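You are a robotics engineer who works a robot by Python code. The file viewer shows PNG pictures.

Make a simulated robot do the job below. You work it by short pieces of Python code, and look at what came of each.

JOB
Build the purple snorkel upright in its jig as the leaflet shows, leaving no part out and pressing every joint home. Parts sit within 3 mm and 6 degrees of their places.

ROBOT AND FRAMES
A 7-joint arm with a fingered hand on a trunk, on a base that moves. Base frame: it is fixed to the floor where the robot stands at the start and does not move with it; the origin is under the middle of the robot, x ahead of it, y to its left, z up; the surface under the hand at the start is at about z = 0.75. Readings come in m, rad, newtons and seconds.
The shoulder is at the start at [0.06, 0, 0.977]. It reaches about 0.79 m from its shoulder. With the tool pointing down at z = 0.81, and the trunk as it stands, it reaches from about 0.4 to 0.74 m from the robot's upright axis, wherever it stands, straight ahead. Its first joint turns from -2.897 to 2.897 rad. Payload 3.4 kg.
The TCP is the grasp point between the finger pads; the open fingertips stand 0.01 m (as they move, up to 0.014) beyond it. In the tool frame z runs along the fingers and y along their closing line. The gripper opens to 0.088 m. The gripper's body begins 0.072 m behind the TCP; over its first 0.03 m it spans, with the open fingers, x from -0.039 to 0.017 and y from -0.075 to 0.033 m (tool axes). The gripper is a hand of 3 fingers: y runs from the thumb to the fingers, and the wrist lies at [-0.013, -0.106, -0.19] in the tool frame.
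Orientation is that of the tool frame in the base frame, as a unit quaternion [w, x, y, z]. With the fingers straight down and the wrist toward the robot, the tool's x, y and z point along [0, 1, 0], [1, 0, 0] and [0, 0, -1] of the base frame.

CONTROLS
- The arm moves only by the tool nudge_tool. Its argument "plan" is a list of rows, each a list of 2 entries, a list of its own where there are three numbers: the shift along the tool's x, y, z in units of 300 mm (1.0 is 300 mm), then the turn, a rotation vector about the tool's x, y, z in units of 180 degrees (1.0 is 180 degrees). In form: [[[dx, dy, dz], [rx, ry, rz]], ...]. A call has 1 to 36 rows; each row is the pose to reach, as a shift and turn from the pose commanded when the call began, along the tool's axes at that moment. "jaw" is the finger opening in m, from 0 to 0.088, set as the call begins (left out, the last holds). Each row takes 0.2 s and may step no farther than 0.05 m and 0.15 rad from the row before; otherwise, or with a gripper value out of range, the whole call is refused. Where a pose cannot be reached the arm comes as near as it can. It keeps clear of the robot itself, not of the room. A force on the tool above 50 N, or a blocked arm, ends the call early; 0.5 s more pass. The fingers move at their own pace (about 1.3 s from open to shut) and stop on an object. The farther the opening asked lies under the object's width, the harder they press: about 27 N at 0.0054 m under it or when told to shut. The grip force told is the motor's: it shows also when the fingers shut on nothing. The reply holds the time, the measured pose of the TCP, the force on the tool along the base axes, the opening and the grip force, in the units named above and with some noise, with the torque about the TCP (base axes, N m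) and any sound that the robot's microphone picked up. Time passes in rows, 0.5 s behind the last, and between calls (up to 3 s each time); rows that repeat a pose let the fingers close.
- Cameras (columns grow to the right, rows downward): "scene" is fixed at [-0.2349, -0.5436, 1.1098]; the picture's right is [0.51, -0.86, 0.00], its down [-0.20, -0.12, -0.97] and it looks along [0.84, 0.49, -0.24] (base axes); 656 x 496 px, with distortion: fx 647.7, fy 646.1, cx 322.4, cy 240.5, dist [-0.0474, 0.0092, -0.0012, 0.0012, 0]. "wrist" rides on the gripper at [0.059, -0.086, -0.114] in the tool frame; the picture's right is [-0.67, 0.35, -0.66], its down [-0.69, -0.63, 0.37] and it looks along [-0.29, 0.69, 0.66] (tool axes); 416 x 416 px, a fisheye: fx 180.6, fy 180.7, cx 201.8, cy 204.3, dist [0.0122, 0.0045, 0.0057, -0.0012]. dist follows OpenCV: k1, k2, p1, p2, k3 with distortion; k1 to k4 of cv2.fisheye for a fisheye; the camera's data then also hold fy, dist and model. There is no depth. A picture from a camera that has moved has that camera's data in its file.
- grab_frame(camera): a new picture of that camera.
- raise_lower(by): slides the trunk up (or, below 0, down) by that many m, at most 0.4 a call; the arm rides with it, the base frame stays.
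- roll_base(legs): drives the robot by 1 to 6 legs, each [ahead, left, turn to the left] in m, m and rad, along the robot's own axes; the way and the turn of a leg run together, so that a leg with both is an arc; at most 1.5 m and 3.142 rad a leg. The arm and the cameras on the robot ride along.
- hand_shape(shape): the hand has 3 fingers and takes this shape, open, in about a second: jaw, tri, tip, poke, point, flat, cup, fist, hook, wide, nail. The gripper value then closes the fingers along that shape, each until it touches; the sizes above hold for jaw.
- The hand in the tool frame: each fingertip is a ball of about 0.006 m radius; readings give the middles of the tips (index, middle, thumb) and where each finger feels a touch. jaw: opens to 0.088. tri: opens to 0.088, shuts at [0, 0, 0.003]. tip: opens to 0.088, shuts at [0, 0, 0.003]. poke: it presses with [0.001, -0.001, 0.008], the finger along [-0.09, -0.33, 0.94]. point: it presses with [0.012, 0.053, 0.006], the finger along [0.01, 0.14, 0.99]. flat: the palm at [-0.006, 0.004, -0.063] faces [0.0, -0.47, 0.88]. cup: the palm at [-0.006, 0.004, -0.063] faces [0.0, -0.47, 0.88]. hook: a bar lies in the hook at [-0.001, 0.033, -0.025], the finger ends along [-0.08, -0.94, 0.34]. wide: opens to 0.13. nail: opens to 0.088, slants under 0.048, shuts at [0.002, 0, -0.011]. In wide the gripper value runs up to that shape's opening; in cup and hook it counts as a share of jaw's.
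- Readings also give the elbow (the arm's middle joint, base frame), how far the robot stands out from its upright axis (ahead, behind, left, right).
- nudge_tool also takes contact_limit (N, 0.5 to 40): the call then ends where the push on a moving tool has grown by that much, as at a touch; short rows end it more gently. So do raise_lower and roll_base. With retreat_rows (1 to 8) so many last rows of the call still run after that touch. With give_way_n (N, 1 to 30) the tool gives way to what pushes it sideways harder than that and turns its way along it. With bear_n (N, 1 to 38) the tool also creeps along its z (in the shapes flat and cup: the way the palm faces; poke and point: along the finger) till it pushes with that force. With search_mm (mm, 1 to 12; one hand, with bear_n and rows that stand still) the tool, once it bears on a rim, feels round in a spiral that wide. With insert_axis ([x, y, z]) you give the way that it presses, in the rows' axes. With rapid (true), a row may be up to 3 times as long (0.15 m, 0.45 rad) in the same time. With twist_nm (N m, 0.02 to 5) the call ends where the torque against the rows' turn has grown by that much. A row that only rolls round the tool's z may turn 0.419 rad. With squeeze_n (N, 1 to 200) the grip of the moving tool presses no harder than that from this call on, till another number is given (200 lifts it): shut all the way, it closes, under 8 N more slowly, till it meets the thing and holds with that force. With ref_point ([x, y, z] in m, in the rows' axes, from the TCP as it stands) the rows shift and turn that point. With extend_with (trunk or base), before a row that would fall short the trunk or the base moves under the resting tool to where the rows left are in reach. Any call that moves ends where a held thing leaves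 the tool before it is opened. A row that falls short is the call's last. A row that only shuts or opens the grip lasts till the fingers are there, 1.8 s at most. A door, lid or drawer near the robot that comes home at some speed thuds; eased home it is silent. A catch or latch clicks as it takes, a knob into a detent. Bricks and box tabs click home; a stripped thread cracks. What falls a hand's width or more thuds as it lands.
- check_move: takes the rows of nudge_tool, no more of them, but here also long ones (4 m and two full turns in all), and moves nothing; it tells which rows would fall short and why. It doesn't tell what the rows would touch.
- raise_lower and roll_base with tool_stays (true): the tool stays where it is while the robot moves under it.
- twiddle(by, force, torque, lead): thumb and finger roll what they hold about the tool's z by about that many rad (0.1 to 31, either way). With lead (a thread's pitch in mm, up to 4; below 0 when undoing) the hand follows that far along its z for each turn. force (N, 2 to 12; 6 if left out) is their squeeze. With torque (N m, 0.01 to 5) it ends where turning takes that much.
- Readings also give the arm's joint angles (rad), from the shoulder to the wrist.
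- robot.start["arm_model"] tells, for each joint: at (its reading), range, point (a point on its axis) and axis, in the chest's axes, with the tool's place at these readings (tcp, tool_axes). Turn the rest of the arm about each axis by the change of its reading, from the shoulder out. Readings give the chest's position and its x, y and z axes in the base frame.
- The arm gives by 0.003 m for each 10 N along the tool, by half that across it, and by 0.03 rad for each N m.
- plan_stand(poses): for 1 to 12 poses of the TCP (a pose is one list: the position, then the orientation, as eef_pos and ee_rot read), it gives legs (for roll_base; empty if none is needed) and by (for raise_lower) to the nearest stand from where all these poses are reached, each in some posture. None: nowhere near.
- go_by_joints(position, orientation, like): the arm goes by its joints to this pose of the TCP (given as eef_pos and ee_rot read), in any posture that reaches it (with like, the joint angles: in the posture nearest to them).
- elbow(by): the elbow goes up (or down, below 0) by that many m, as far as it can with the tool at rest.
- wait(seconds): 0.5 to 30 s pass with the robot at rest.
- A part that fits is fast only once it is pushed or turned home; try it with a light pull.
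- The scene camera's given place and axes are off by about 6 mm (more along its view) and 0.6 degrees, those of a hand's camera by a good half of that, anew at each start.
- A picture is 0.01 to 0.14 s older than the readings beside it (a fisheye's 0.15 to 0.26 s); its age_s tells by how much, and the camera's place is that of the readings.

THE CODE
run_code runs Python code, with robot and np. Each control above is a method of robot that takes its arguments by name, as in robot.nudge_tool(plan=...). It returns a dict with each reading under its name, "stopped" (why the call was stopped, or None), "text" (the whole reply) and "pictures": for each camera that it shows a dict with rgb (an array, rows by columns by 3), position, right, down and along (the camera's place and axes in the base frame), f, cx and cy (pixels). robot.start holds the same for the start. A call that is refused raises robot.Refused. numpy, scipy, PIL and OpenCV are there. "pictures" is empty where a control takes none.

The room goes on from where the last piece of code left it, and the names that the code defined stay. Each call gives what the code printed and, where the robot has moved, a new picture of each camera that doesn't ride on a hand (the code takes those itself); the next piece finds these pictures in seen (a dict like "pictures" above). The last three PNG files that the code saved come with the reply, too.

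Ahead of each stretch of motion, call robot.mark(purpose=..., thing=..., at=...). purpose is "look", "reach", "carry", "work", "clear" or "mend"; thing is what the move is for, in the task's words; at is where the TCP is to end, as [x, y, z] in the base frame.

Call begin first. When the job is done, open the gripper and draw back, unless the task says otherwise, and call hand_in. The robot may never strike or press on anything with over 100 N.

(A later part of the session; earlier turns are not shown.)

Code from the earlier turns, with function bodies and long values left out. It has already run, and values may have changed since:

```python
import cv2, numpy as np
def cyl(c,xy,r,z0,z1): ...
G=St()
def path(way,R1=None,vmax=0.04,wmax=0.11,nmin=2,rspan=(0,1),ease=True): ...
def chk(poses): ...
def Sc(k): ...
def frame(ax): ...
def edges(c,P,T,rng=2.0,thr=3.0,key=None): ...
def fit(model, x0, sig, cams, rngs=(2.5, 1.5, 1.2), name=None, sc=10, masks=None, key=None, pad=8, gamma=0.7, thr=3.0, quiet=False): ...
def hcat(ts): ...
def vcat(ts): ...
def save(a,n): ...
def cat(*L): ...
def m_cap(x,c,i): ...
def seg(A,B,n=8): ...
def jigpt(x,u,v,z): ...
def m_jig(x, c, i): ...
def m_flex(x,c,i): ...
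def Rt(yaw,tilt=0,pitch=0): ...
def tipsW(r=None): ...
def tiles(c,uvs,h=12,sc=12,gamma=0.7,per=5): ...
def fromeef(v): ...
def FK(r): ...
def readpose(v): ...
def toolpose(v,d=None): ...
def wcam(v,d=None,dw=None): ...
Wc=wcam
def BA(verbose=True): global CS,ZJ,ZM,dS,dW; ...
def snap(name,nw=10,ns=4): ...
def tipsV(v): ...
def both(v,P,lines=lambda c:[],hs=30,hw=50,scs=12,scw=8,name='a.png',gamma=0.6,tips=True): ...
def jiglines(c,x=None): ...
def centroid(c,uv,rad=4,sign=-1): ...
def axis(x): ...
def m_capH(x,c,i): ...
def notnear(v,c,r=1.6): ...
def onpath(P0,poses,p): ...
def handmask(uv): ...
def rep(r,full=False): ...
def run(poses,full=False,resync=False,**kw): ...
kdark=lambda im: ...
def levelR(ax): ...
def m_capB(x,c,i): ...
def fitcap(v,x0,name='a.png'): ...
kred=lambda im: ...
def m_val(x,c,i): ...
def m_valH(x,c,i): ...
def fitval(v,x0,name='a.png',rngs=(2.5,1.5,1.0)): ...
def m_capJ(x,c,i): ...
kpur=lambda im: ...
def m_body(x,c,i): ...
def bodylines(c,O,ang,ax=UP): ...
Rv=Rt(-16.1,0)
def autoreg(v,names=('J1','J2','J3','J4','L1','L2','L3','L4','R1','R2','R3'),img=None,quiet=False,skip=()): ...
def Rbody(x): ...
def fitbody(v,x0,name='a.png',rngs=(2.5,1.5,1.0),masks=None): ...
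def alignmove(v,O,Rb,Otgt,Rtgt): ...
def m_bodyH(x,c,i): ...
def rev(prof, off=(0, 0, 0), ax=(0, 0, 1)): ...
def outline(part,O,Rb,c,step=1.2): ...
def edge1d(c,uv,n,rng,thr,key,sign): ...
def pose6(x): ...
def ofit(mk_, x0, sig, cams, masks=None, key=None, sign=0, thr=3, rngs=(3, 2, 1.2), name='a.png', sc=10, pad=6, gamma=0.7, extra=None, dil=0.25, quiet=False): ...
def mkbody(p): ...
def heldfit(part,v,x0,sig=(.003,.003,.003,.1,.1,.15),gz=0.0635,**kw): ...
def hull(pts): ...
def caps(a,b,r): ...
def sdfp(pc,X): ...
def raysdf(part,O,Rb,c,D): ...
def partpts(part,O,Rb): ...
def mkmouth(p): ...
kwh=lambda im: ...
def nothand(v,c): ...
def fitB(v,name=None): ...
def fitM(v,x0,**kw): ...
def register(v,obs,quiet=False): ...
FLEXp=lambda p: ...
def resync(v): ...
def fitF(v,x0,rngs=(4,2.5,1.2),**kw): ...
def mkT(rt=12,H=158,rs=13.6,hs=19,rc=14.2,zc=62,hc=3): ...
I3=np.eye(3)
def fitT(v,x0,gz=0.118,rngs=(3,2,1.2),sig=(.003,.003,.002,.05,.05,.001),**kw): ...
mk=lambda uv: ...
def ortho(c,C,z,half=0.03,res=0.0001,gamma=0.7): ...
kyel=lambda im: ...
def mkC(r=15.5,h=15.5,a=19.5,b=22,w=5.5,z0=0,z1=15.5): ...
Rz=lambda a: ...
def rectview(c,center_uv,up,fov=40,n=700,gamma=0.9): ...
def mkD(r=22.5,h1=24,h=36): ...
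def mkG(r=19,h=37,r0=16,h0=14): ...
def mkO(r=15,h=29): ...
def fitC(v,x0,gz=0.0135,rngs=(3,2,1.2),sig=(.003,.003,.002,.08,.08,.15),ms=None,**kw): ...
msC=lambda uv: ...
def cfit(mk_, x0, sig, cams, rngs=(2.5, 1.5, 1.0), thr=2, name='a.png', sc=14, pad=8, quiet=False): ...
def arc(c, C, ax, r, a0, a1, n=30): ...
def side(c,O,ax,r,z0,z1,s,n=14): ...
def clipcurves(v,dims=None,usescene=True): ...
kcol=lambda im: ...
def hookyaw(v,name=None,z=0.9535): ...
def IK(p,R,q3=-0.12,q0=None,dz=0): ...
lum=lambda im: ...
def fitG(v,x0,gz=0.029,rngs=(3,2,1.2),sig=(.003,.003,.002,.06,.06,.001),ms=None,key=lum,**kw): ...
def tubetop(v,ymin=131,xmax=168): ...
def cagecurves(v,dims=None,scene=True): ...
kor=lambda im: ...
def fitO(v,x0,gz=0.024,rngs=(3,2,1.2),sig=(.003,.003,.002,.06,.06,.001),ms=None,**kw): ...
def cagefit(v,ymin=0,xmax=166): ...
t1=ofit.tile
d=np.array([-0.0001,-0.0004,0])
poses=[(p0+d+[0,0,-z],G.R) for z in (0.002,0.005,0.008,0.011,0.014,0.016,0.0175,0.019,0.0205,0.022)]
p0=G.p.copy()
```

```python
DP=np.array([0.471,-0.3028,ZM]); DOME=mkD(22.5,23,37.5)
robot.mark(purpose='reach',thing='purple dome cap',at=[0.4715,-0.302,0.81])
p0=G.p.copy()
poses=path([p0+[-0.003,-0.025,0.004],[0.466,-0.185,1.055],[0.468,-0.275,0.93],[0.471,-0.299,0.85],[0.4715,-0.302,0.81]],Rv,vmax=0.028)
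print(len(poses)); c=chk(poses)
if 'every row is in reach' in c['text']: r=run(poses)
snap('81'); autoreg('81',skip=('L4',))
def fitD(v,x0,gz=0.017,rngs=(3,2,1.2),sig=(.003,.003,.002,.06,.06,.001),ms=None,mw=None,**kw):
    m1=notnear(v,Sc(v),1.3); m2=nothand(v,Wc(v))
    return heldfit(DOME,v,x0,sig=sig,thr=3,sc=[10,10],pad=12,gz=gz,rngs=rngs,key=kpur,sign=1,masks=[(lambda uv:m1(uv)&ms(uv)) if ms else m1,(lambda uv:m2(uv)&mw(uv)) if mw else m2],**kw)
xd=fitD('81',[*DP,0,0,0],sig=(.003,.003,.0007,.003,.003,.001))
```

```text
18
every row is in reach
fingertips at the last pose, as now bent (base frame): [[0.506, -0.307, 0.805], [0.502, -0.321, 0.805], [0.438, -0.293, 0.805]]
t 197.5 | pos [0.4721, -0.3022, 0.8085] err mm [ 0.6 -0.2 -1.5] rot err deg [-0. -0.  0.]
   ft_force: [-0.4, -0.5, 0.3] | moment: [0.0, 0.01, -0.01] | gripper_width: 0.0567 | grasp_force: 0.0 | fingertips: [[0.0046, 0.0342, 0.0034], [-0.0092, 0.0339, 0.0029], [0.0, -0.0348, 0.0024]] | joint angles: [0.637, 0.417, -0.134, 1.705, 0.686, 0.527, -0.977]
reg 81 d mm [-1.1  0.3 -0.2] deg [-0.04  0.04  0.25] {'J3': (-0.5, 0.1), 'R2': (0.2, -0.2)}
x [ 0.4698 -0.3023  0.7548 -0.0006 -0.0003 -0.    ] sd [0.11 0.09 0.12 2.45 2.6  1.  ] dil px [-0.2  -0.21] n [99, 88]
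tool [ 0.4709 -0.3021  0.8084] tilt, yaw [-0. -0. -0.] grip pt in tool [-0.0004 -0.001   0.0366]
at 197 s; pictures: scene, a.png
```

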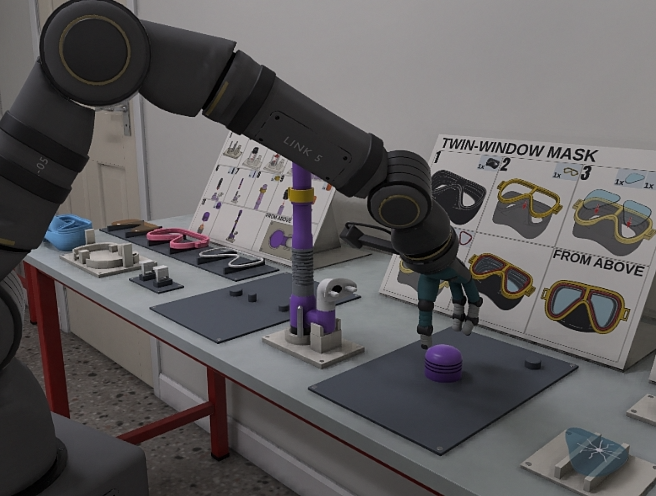

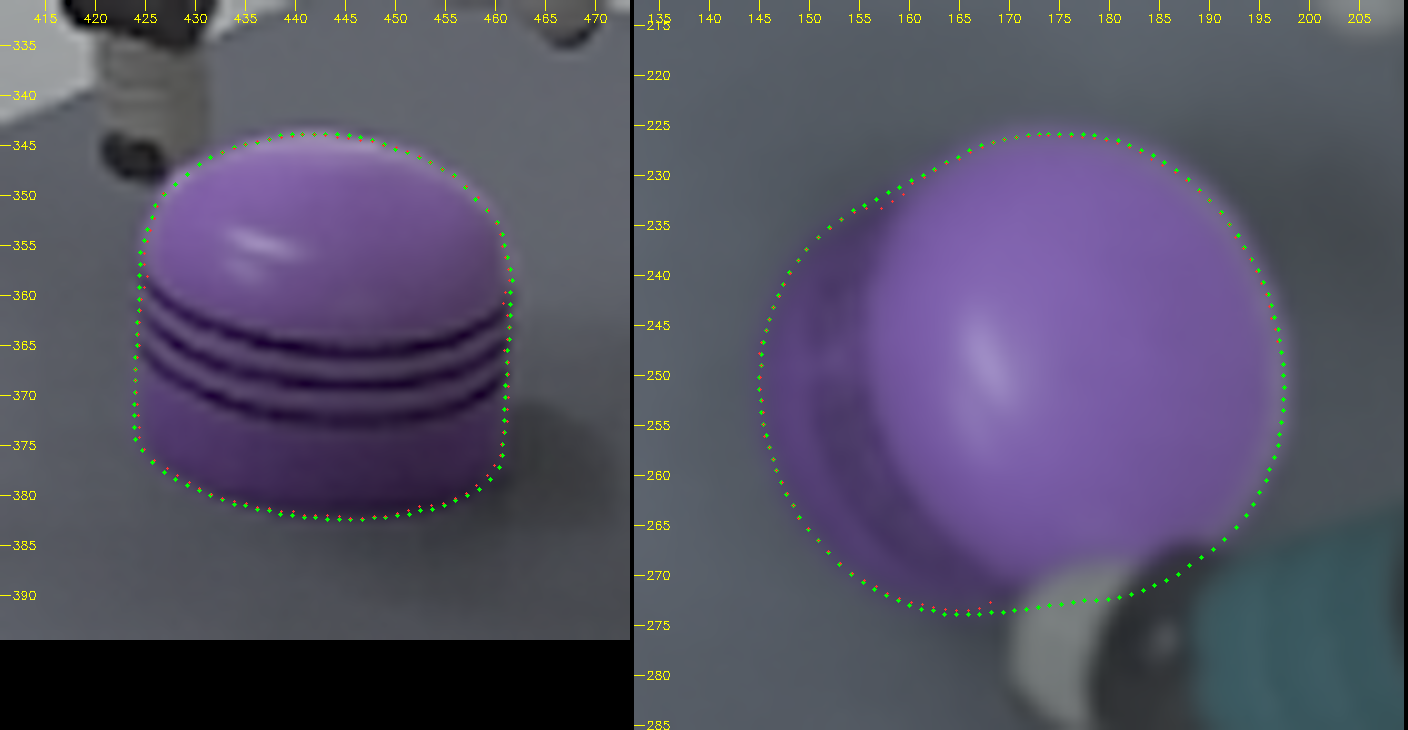

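```python
robot.mark(purpose='reach',thing='purple dome cap',at=[0.4712,-0.3015,0.7735])
p0=G.p.copy(); d=0.0007*Rv[:,0]-0.0003*Rv[:,1]; d[2]=0
r=run(path([p0+d+[0,0,-0.014],p0+d+[0,0,-0.035]],Rv,vmax=0.01),jaw=0.053,contact_limit=3)
snap('82'); autoreg('82',skip=('L4',)); xd=fitD('82',[0.47,-0.3024,ZM,0,0,0],sig=(.003,.003,.0007,.003,.003,.001))
```

```text
t 199.4 | pos [0.4725, -0.3014, 0.773] err mm [ 1.1 -0.2 -2. ] rot err deg [0.02 0.16 0.  ]
   ft_force: [0.9, -0.5, -0.9] | moment: [-0.01, -0.02, 0.03] | gripper_width: 0.0529 | grasp_force: 0.0 | fingertips: [[0.0039, 0.032, 0.0022], [-0.0089, 0.0323, 0.0026], [0.0001, -0.0324, 0.0026]] | joint angles: [0.684, 0.476, -0.073, 1.738, 0.763, 0.445, -1.079]
reg 82 FAILED ['J3']
x [ 0.4703 -0.3021  0.7544 -0.0005 -0.0004  0.    ] sd [0.16 0.19 0.16 2.77 2.61 1.  ] dil px [-0.08  0.12] n [65, 57]
tool [ 0.4721 -0.3005  0.7732] tilt, yaw [-0. -0.  0.] grip pt in tool [-0.002  -0.0013  0.0018]
at 199 s; pictures: scene, a.png
```

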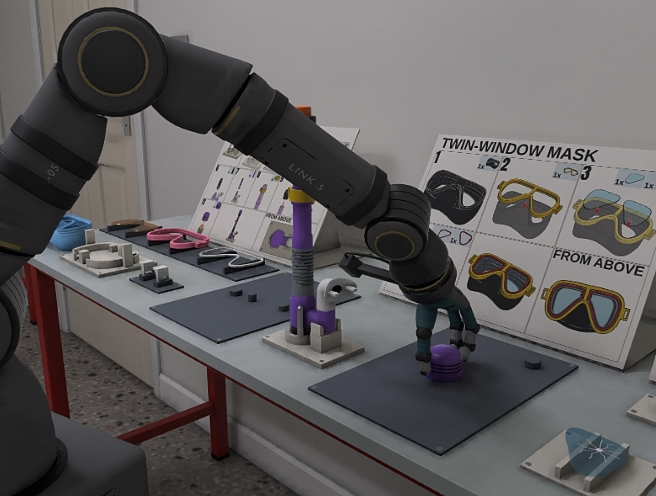

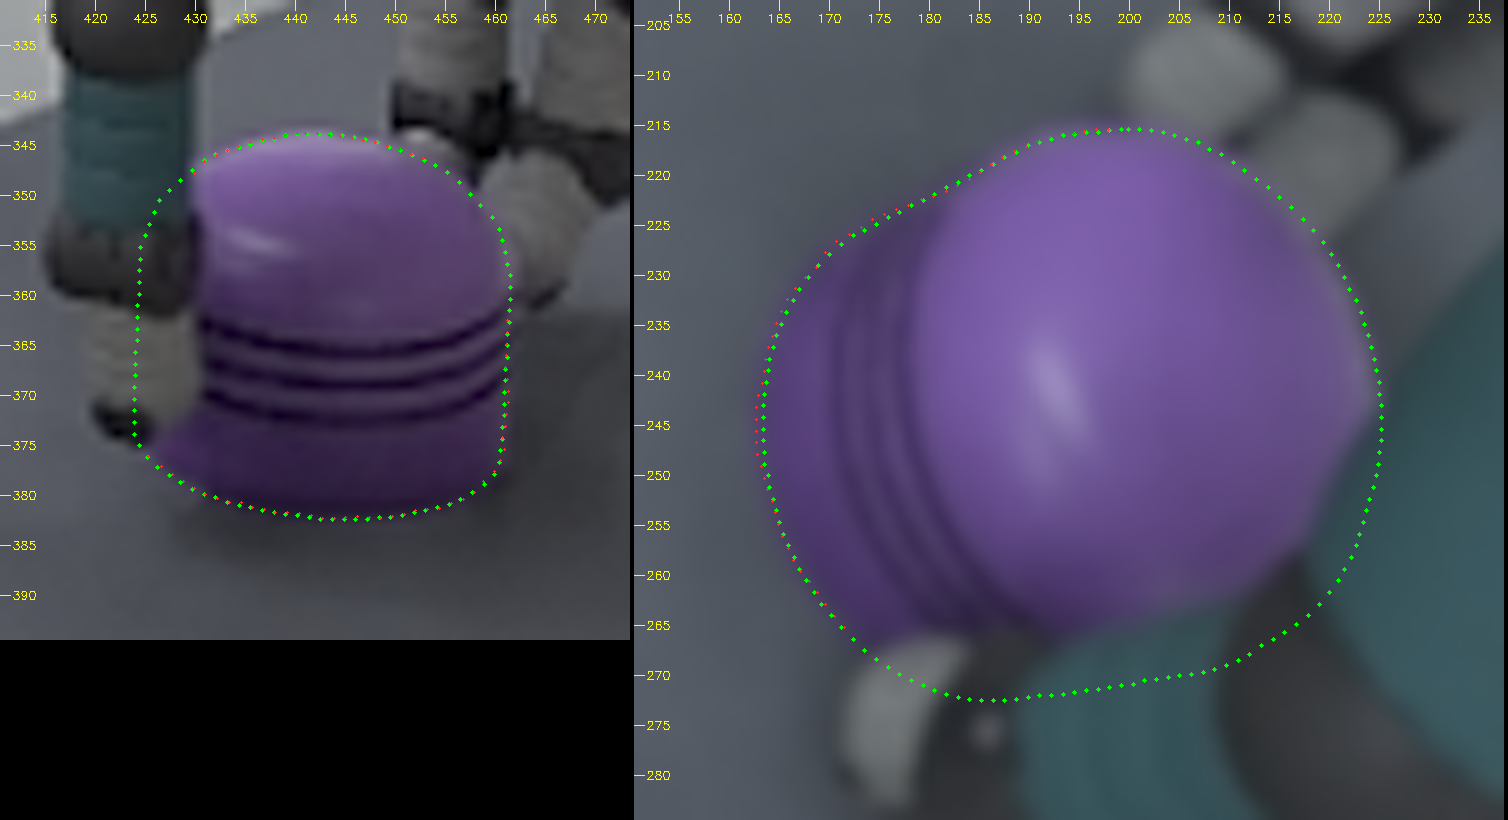

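```python
r=run([(G.p,G.R)],jaw=0.0,squeeze_n=11)
snap('83'); autoreg('83',skip=('L4',)); xd=fitD('83',[0.4703,-0.3021,ZM,0,0,0],name='b.png')
ok=r.get('touch') and sum(t is not None for t in r['touch'])==3
if ok:
    robot.mark(purpose='carry',thing='purple dome cap',at=[0.4762,-0.0958,1.109])
    p0=G.p.copy()
    r=run(path([p0+[0,0,0.022]],vmax=0.008))
    if not r['stopped'] and r.get('touch') and sum(t is not None for t in r['touch'])>=2:
        poses=path([[0.470,-0.295,0.86],[0.468,-0.255,1.01],[0.470,-0.175,1.103],[0.475,-0.11,1.116],[0.4762,-0.0958,1.1095]],Rv,vmax=0.032)
        print(len(poses)); c=chk(poses)
        if 'every row is in reach' in c['text']: r=run(poses)
    snap('84'); autoreg('84',skip=('L4',))
    both('84',np.array([0.475,-0.0956,1.08]),lambda c:cyl(c,(0.4748,-0.0964),0.018,1.045,1.0629),hs=40,hw=55,scs=10,scw=7)
```

```text
t 200.7 | pos [0.4724, -0.3014, 0.7728] err mm [ 1.  -0.2 -2.2] rot err deg [0.02 0.16 0.  ]
   ft_force: [0.1, 0.7, -0.1] | mean force: [0.07, -0.12, -0.04] | moment: [0.01, -0.01, -0.02] | gripper_width: 0.0366 | grasp_force: 11.2 | fingertips: [[0.0047, 0.0243, 0.003], [-0.0091, 0.0252, 0.0031], [0.0003, -0.0253, 0.0023]] | touch: [[0.0054, 0.021, 0.0025], [-0.0085, 0.02, 0.0024], [-0.0005, -0.0216, 0.0022]] | joint angles: [0.684, 0.476, -0.073, 1.738, 0.764, 0.443, -1.079]
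reg 83 FAILED ['R3']
x [ 0.4703 -0.302   0.7549 -0.0052 -0.015   0.    ] sd [ 0.25  0.24  0.17 17.5  15.67  1.  ] dil px [-0.08 -0.05] n [71, 54]
tool [ 0.4721 -0.3006  0.773 ] tilt, yaw [-0.3 -0.9  0. ] grip pt in tool [-0.0021 -0.0013  0.0011]
t 202.0 | pos [0.4723, -0.3022, 0.7951] err mm [ 0.9 -1.  -1.9] rot err deg [0. 0. 0.]
   ft_force: [-0.7, -0.1, -0.4] | moment: [-0.01, -0.01, 0.02] | gripper_width: 0.0356 | grasp_force: 11.0 | fingertips: [[0.0047, 0.0243, 0.003], [-0.009, 0.0246, 0.004], [0.0003, -0.0253, 0.0023]] | touch: [[0.0052, 0.0198, 0.0037], [-0.0091, 0.02, 0.0029], [-0.0004, -0.0218, 0.0022]] | joint angles: [0.656, 0.438, -0.11, 1.723, 0.714, 0.494, -1.014]
19
every row is in reach
fingertips at the last pose, as now bent (base frame): [[0.501, -0.097, 1.104], [0.497, -0.111, 1.103], [0.452, -0.088, 1.105]]
t 206.4 | pos [0.4786, -0.0944, 1.108] err mm [ 2.4  1.4 -1.5] rot err deg [-0.25 -0.05 -0.07]
   ft_force: [-0.1, 0.3, 0.2] | moment: [-0.02, -0.02, 0.03] | gripper_width: 0.0356 | grasp_force: 11.1 | fingertips: [[0.0049, 0.0227, 0.0033], [-0.009, 0.0246, 0.004], [0.0002, -0.0257, 0.0024]] | touch: [[0.0046, 0.0202, 0.0033], [-0.0095, 0.0204, 0.0026], [-0.0004, -0.0219, 0.0026]] | joint angles: [0.175, 0.016, -0.068, 1.236, -0.026, 1.244, 0.038]
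reg 84 d mm [-0.6 -0.9  0. ] deg [-0.09  0.05  0.02] {'J4': (-0.1, -0.1), 'L1': (0.2, 0.1), 'R1': (-0.0, 0.1)}
at 206 s; pictures: scene, b.png, a.png
```

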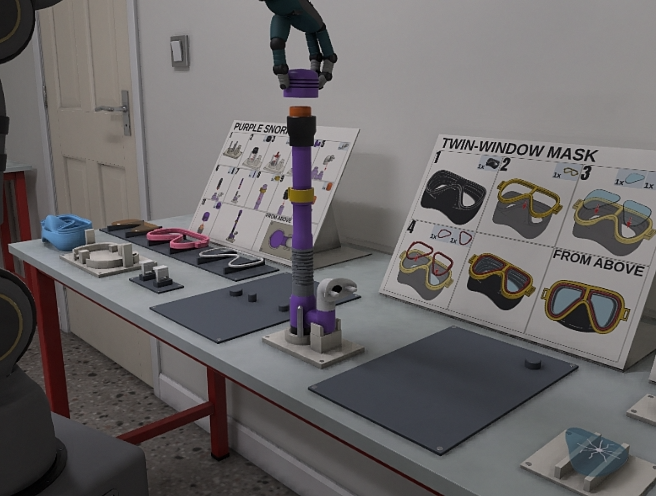

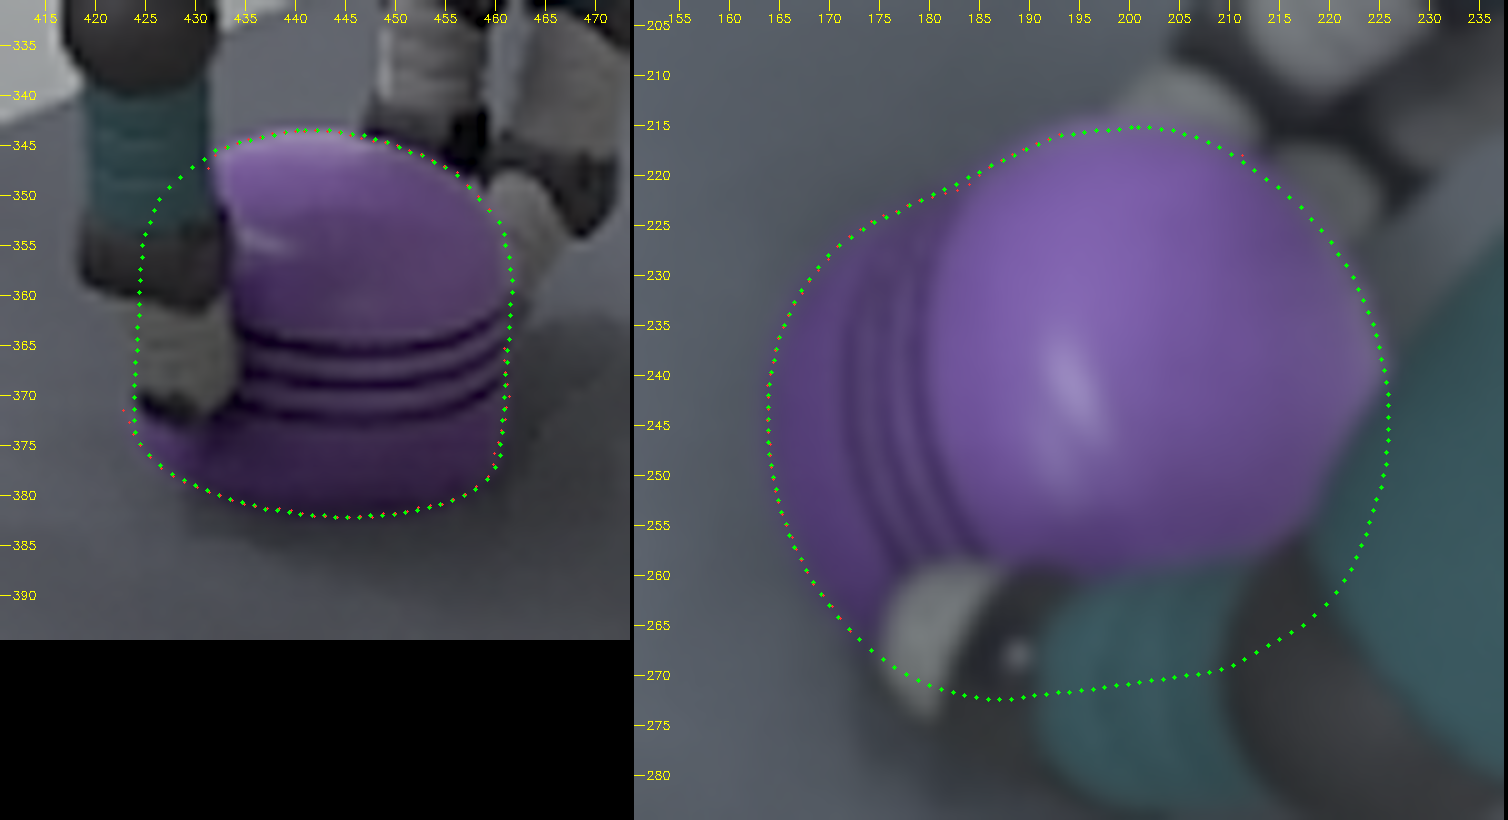

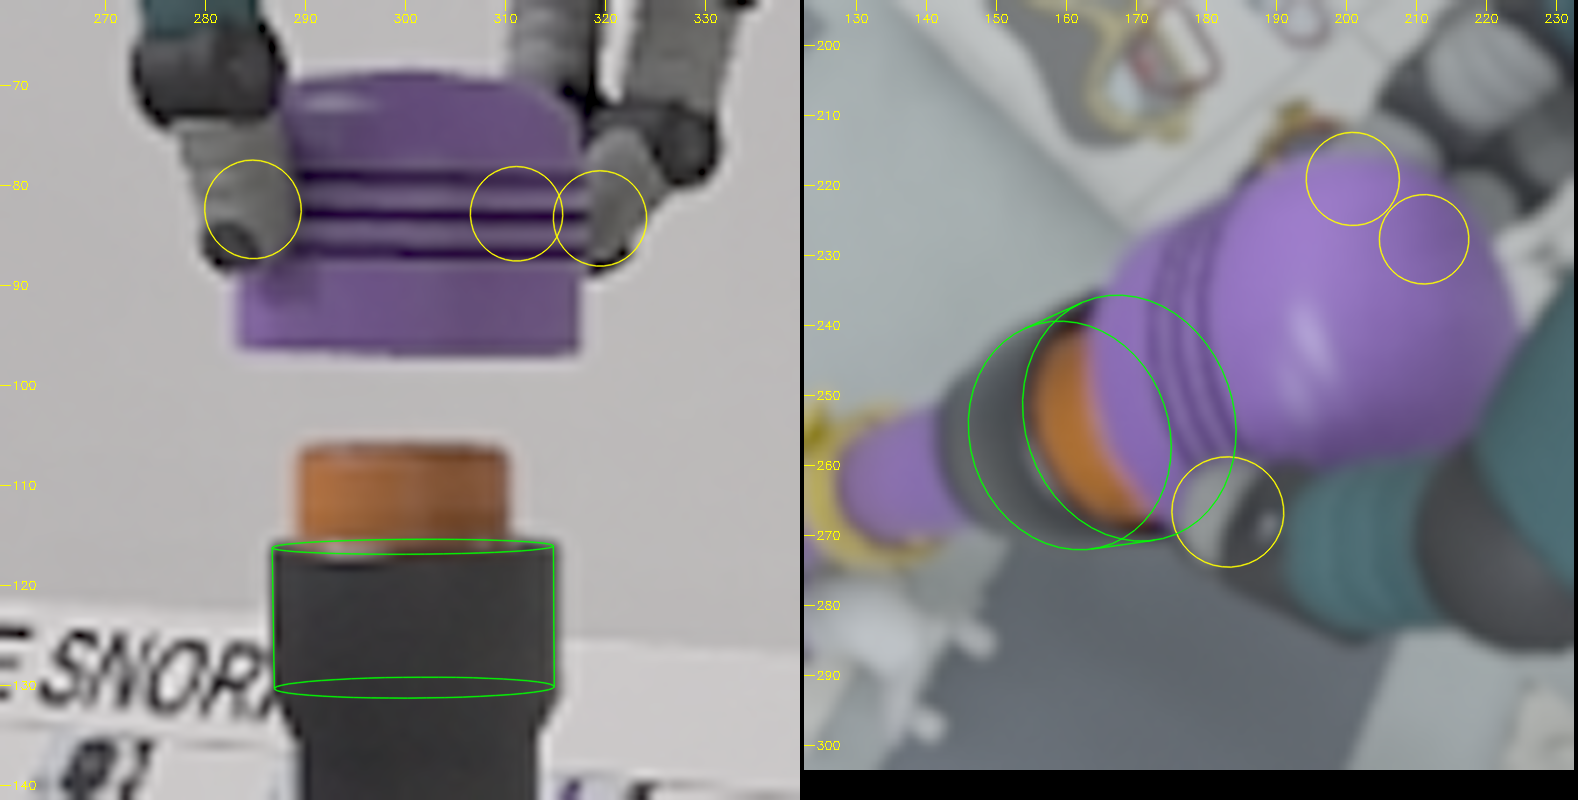

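```python
xd=fitD('84',[0.476,-0.096,1.089,0,0,0],sig=(.003,.003,.002,.03,.03,.001),name=None); t1=ofit.tile
xg=cagefit('84',ymin=118,xmax=156); save(vcat([t1,ofit.tile]),'a.png')
```

```text
x [ 0.4752 -0.0956  1.0871  0.0127 -0.0239 -0.    ] sd [0.15 0.18 0.19 9.57 8.1  1.  ] dil px [-0.27 -0.76] n [61, 27]
tool [ 0.4773 -0.0948  1.1077] tilt, yaw [ 0.7 -1.4 -0. ] grip pt in tool [-0.0016 -0.0015  0.0036]
x [ 0.4753 -0.0963  1.0259] sd [0.13 0.11 0.42] dil px [0.42 0.3 ] n [43, 42]
at 206 s; pictures: a.png
```

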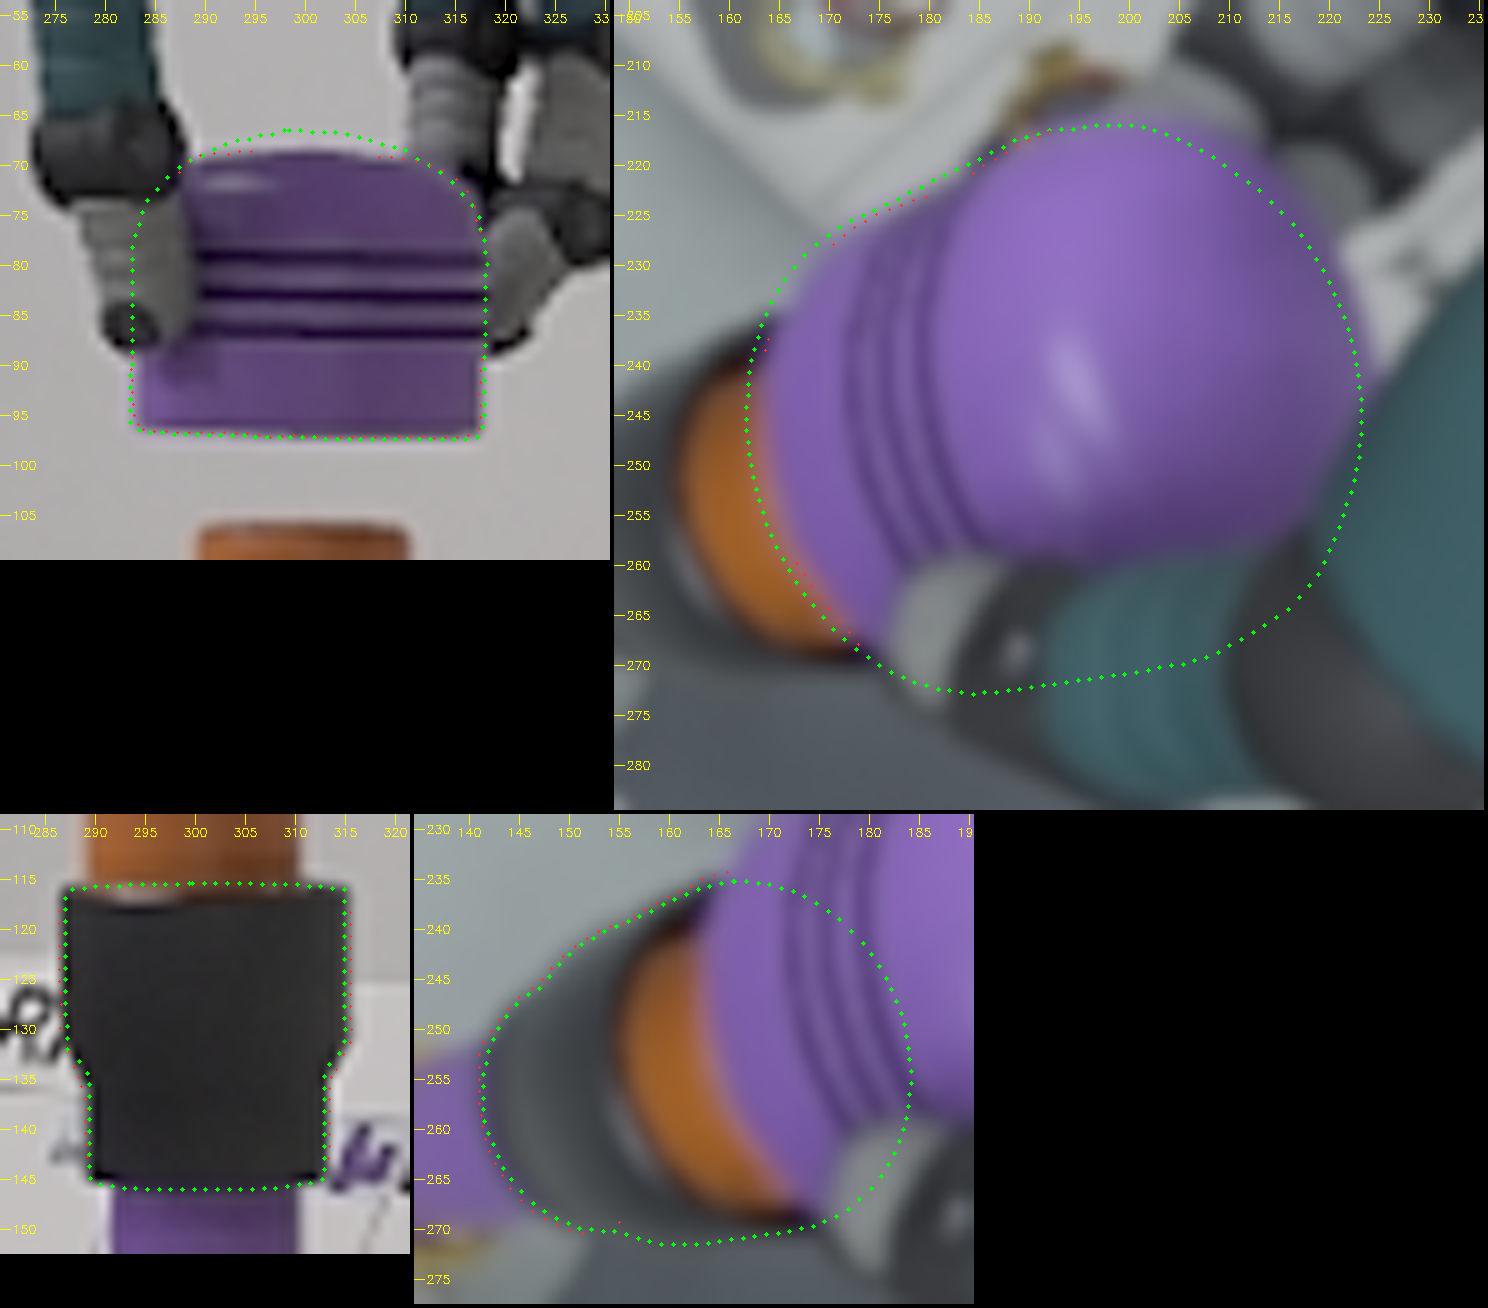

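```python
O=np.array([0.4752,-0.0956,1.0874]); Rb=pose6([0,0,0,0.008,-0.015,0])[1]
p,R=alignmove('84',O,Rb,np.array([0.4752,-0.0961,1.0652]),I3); print(p-G.p)
p0=G.p.copy()
r=run(path([np.r_[p[:2],p0[2]-0.008],p],R,vmax=0.006,rspan=(0,0.5)),contact_limit=3)
snap('85'); autoreg('85',skip=('L4',))
DOME=mkD(22.3,22,35.8)
xd=fitD('85',[0.4752,-0.096,1.065,0,0,0],sig=(.003,.003,.002,.02,.02,.001),name=None); t1=ofit.tile
xg=cagefit('85',ymin=118,xmax=160); save(vcat([t1,ofit.tile]),'a.png')
```

```text
[-0.0002 -0.0002 -0.0222]
t 208.0 | pos [0.4748, -0.0948, 1.0865] err mm [-1.2  1.2 -0.8] rot err deg [-0.01  0.09 -0.  ]
   ft_force: [-0.1, 0.0, -0.7] | moment: [-0.02, -0.01, 0.0] | gripper_width: 0.0363 | grasp_force: 11.4 | fingertips: [[0.0049, 0.0227, 0.0033], [-0.0097, 0.0247, 0.003], [-0.0017, -0.0257, 0.0024]] | touch: [[0.0057, 0.0191, 0.0032], [-0.0092, 0.0201, 0.0035], [-0.0025, -0.0228, 0.0023]] | joint angles: [0.171, -0.037, -0.065, 1.372, -0.044, 1.148, 0.045]
reg 85 d mm [0.4 0.1 0.3] deg [ 0.01 -0.04 -0.03] {'J1': (-0.5, -0.2), 'J2': (0.1, -0.0), 'J4': (0.2, -0.3), 'L1': (0.2, 0.1), 'R1': (-0.1, 0.2)}
x [ 0.4737 -0.0972  1.0659 -0.0165  0.0188  0.    ] sd [0.14 0.17 0.15 8.95 8.43 1.  ] dil px [-0.17 -0.49] n [71, 54]
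tool [ 0.4757 -0.0945  1.0858] tilt, yaw [-0.9  1.1  0. ] grip pt in tool [-0.0029 -0.0016  0.003 ]
x [ 0.4752 -0.0964  1.0262] sd [0.15 0.12 0.44] dil px [0.42 0.02] n [43, 37]
at 208 s; pictures: scene, a.png
```

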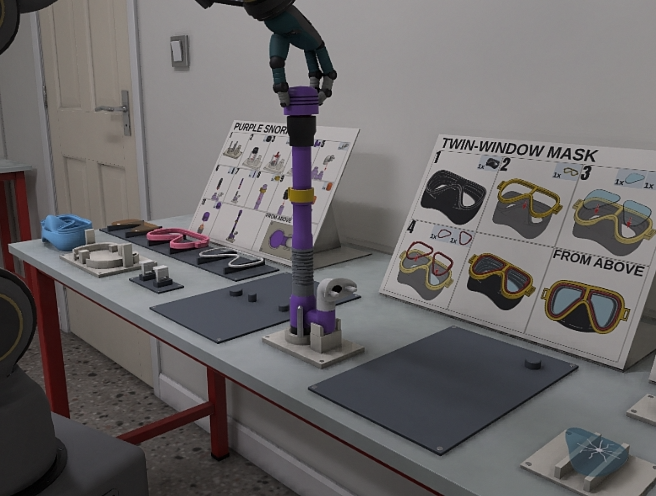

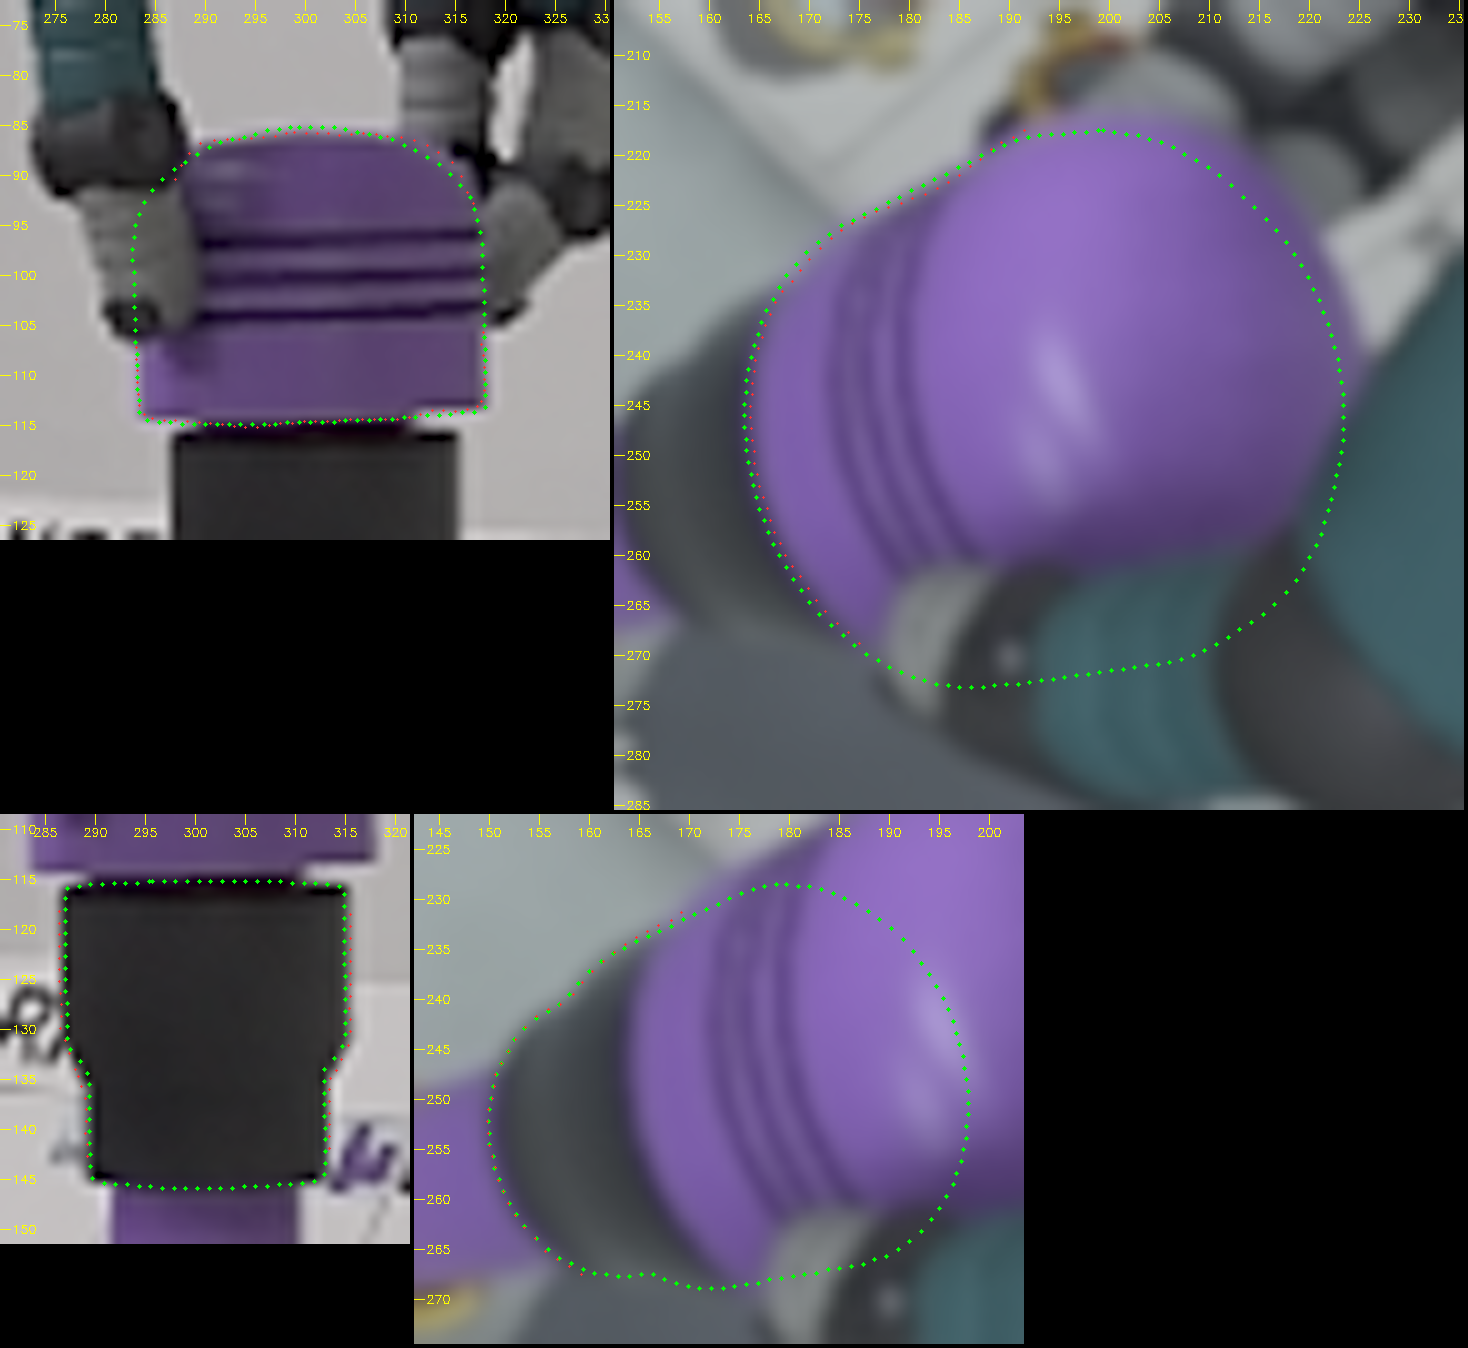

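```python
O=xd[:3]; Rb=pose6([0,0,0,0.7*xd[3],0.7*xd[4],0])[1]
p,R=alignmove('85',O,Rb,O+[0.0012,0.0006,0],I3); print(p-G.p)
poses=[(p+[0,0,-z],R) for z in (0.0004,0.0016,0.003,0.0045,0.006,0.008,0.010,0.012,0.014)]
r=run(poses,contact_limit=4)
snap('86'); autoreg('86',skip=('L4',)); z=O[2]+toolpose('86')[0][2]-toolpose('85')[0][2]
xd=fitD('86',[0.4752,-0.0964,z,0,0,0],sig=(.003,.003,.002,.02,.02,.001),name=None); t1=ofit.tile
xg=cagefit('86',ymin=128,xmax=160); save(vcat([t1,ofit.tile]),'a.png')
```

```text
[0.0014 0.0003 0.    ]
t 210.5 | pos [0.4778, -0.0946, 1.0748] err mm [0.3 1.1 0. ] rot err deg [-0.08 -0.34 -0.07]
   ft_force: [-0.3, 0.0, -0.2] | moment: [0.0, 0.03, 0.0] | gripper_width: 0.0356 | grasp_force: 11.0 | fingertips: [[0.0049, 0.0227, 0.0033], [-0.0101, 0.0238, 0.0036], [-0.0007, -0.0264, 0.0025]] | touch: [[0.0054, 0.02, 0.0029], [-0.01, 0.0204, 0.0029], [0.0001, -0.0218, 0.0031]] | joint angles: [0.171, -0.035, -0.066, 1.398, -0.035, 1.131, 0.045] | heard: snap | stopped in row 9: the force on the tool changed by as much as was asked; the commanded pose now lies on the row's line, as far along as the tool got
reg 86 d mm [-0.5 -0.6  0.6] deg [-0.06  0.04 -0.01] {'J1': (-0.6, 0.1), 'J2': (0.1, 0.2), 'J4': (0.2, -0.4), 'L1': (0.2, 0.0), 'R1': (-0.0, 0.1)}
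x [ 0.475  -0.0957  1.0557 -0.0013 -0.0084 -0.    ] sd [0.14 0.18 0.16 8.07 8.18 1.  ] dil px [-0.19 -0.51] n [72, 54]
tool [ 0.477  -0.0944  1.0759] tilt, yaw [-0.1 -0.5 -0. ] grip pt in tool [-0.002  -0.0016  0.0032]
x [ 0.4754 -0.0955  1.0256] sd [0.19 0.18 0.44] dil px [ 0.31 -0.32] n [25, 29]
at 210 s; pictures: scene, a.png
```

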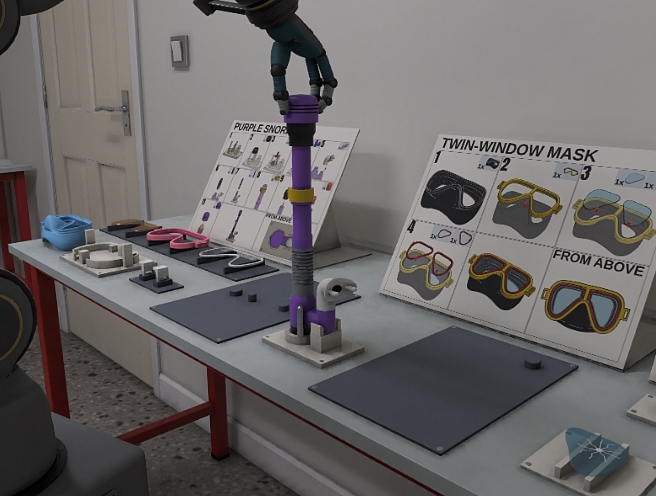

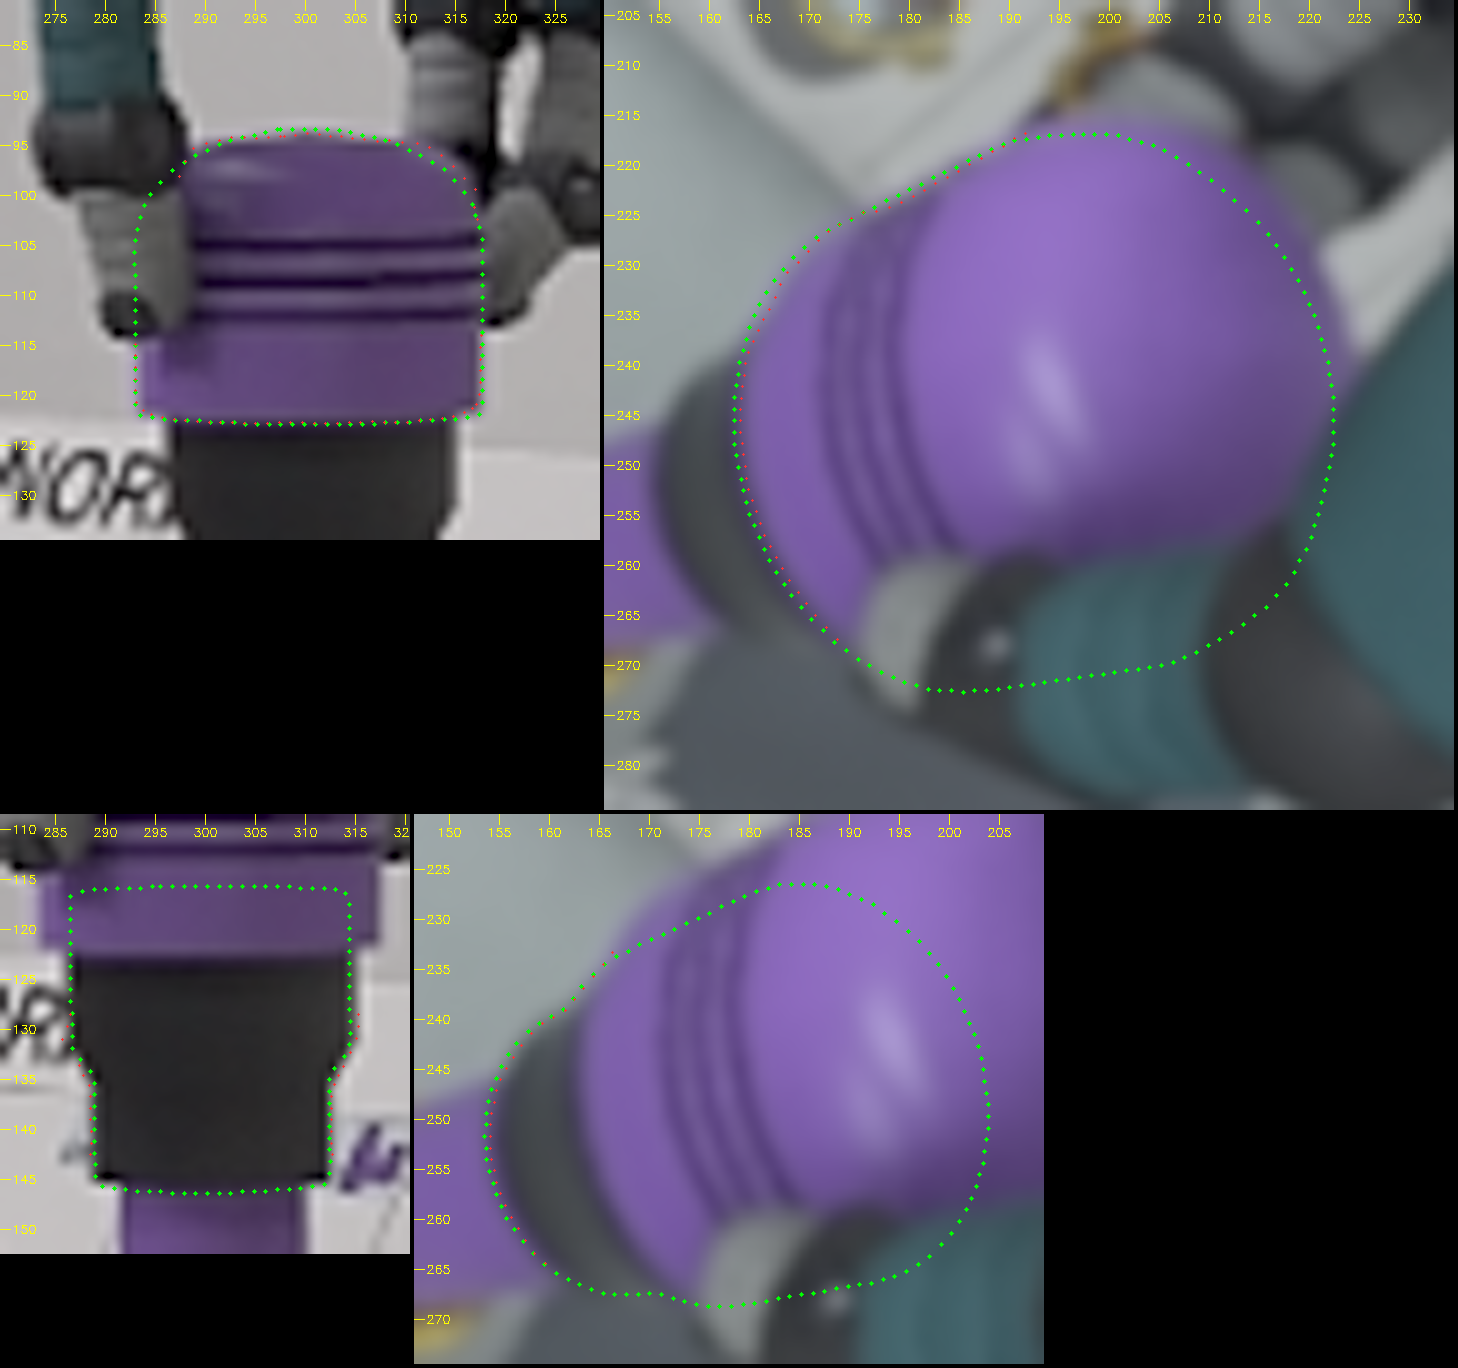

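```python
robot.mark(purpose='work',thing='purple dome cap',at=[0.477,-0.0945,1.074])
p0=G.p.copy()
poses=[(p0+[0,0,-0.0013*(i+1)],G.R) for i in range(7)]
r=run(poses,contact_limit=17,squeeze_n=17)
snap('87'); autoreg('87',skip=('L4',))
xd=fitD('87',[0.4752,-0.0958,1.055,0,0,0],sig=(.003,.003,.002,.02,.02,.001),name=None); t1=ofit.tile
xg=cagefit('87',ymin=128,xmax=160); save(vcat([t1,ofit.tile]),'a.png')
```

```text
t 212.2 | pos [0.4764, -0.0952, 1.0743] err mm [-1.1  0.5  8.6] rot err deg [-0.19 -0.57 -0.  ]
   ft_force: [0.7, -0.2, 13.9] | moment: [0.01, 0.05, 0.03] | gripper_width: 0.0353 | grasp_force: 17.0 | fingertips: [[0.005, 0.0221, 0.0031], [-0.0091, 0.0231, 0.0021], [-0.0007, -0.0264, 0.0025]] | touch: [[0.0047, 0.0192, 0.0027], [-0.0089, 0.0192, 0.0031], [0.0002, -0.022, 0.0025]] | joint angles: [0.171, -0.042, -0.066, 1.417, -0.035, 1.114, 0.047]
reg 87 d mm [-0.3  0.4  0.2] deg [ 0.03  0.01 -0.07] {'J1': (-0.4, -0.0), 'J2': (-0.0, 0.1), 'J4': (0.3, -0.3), 'L1': (0.1, 0.0), 'R1': (-0.1, 0.1)}
x [ 0.4746 -0.0951  1.0555 -0.0134 -0.0054 -0.    ] sd [0.14 0.2  0.15 8.11 8.1  1.  ] dil px [-0.21 -0.76] n [69, 46]
tool [ 0.4767 -0.0942  1.0747] tilt, yaw [-0.8 -0.3 -0. ] grip pt in tool [-0.0016 -0.0019  0.0022]
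x [ 0.475  -0.0951  1.0254] sd [0.2  0.18 0.49] dil px [ 0.32 -0.54] n [25, 29]
at 212 s; pictures: scene, a.png
```

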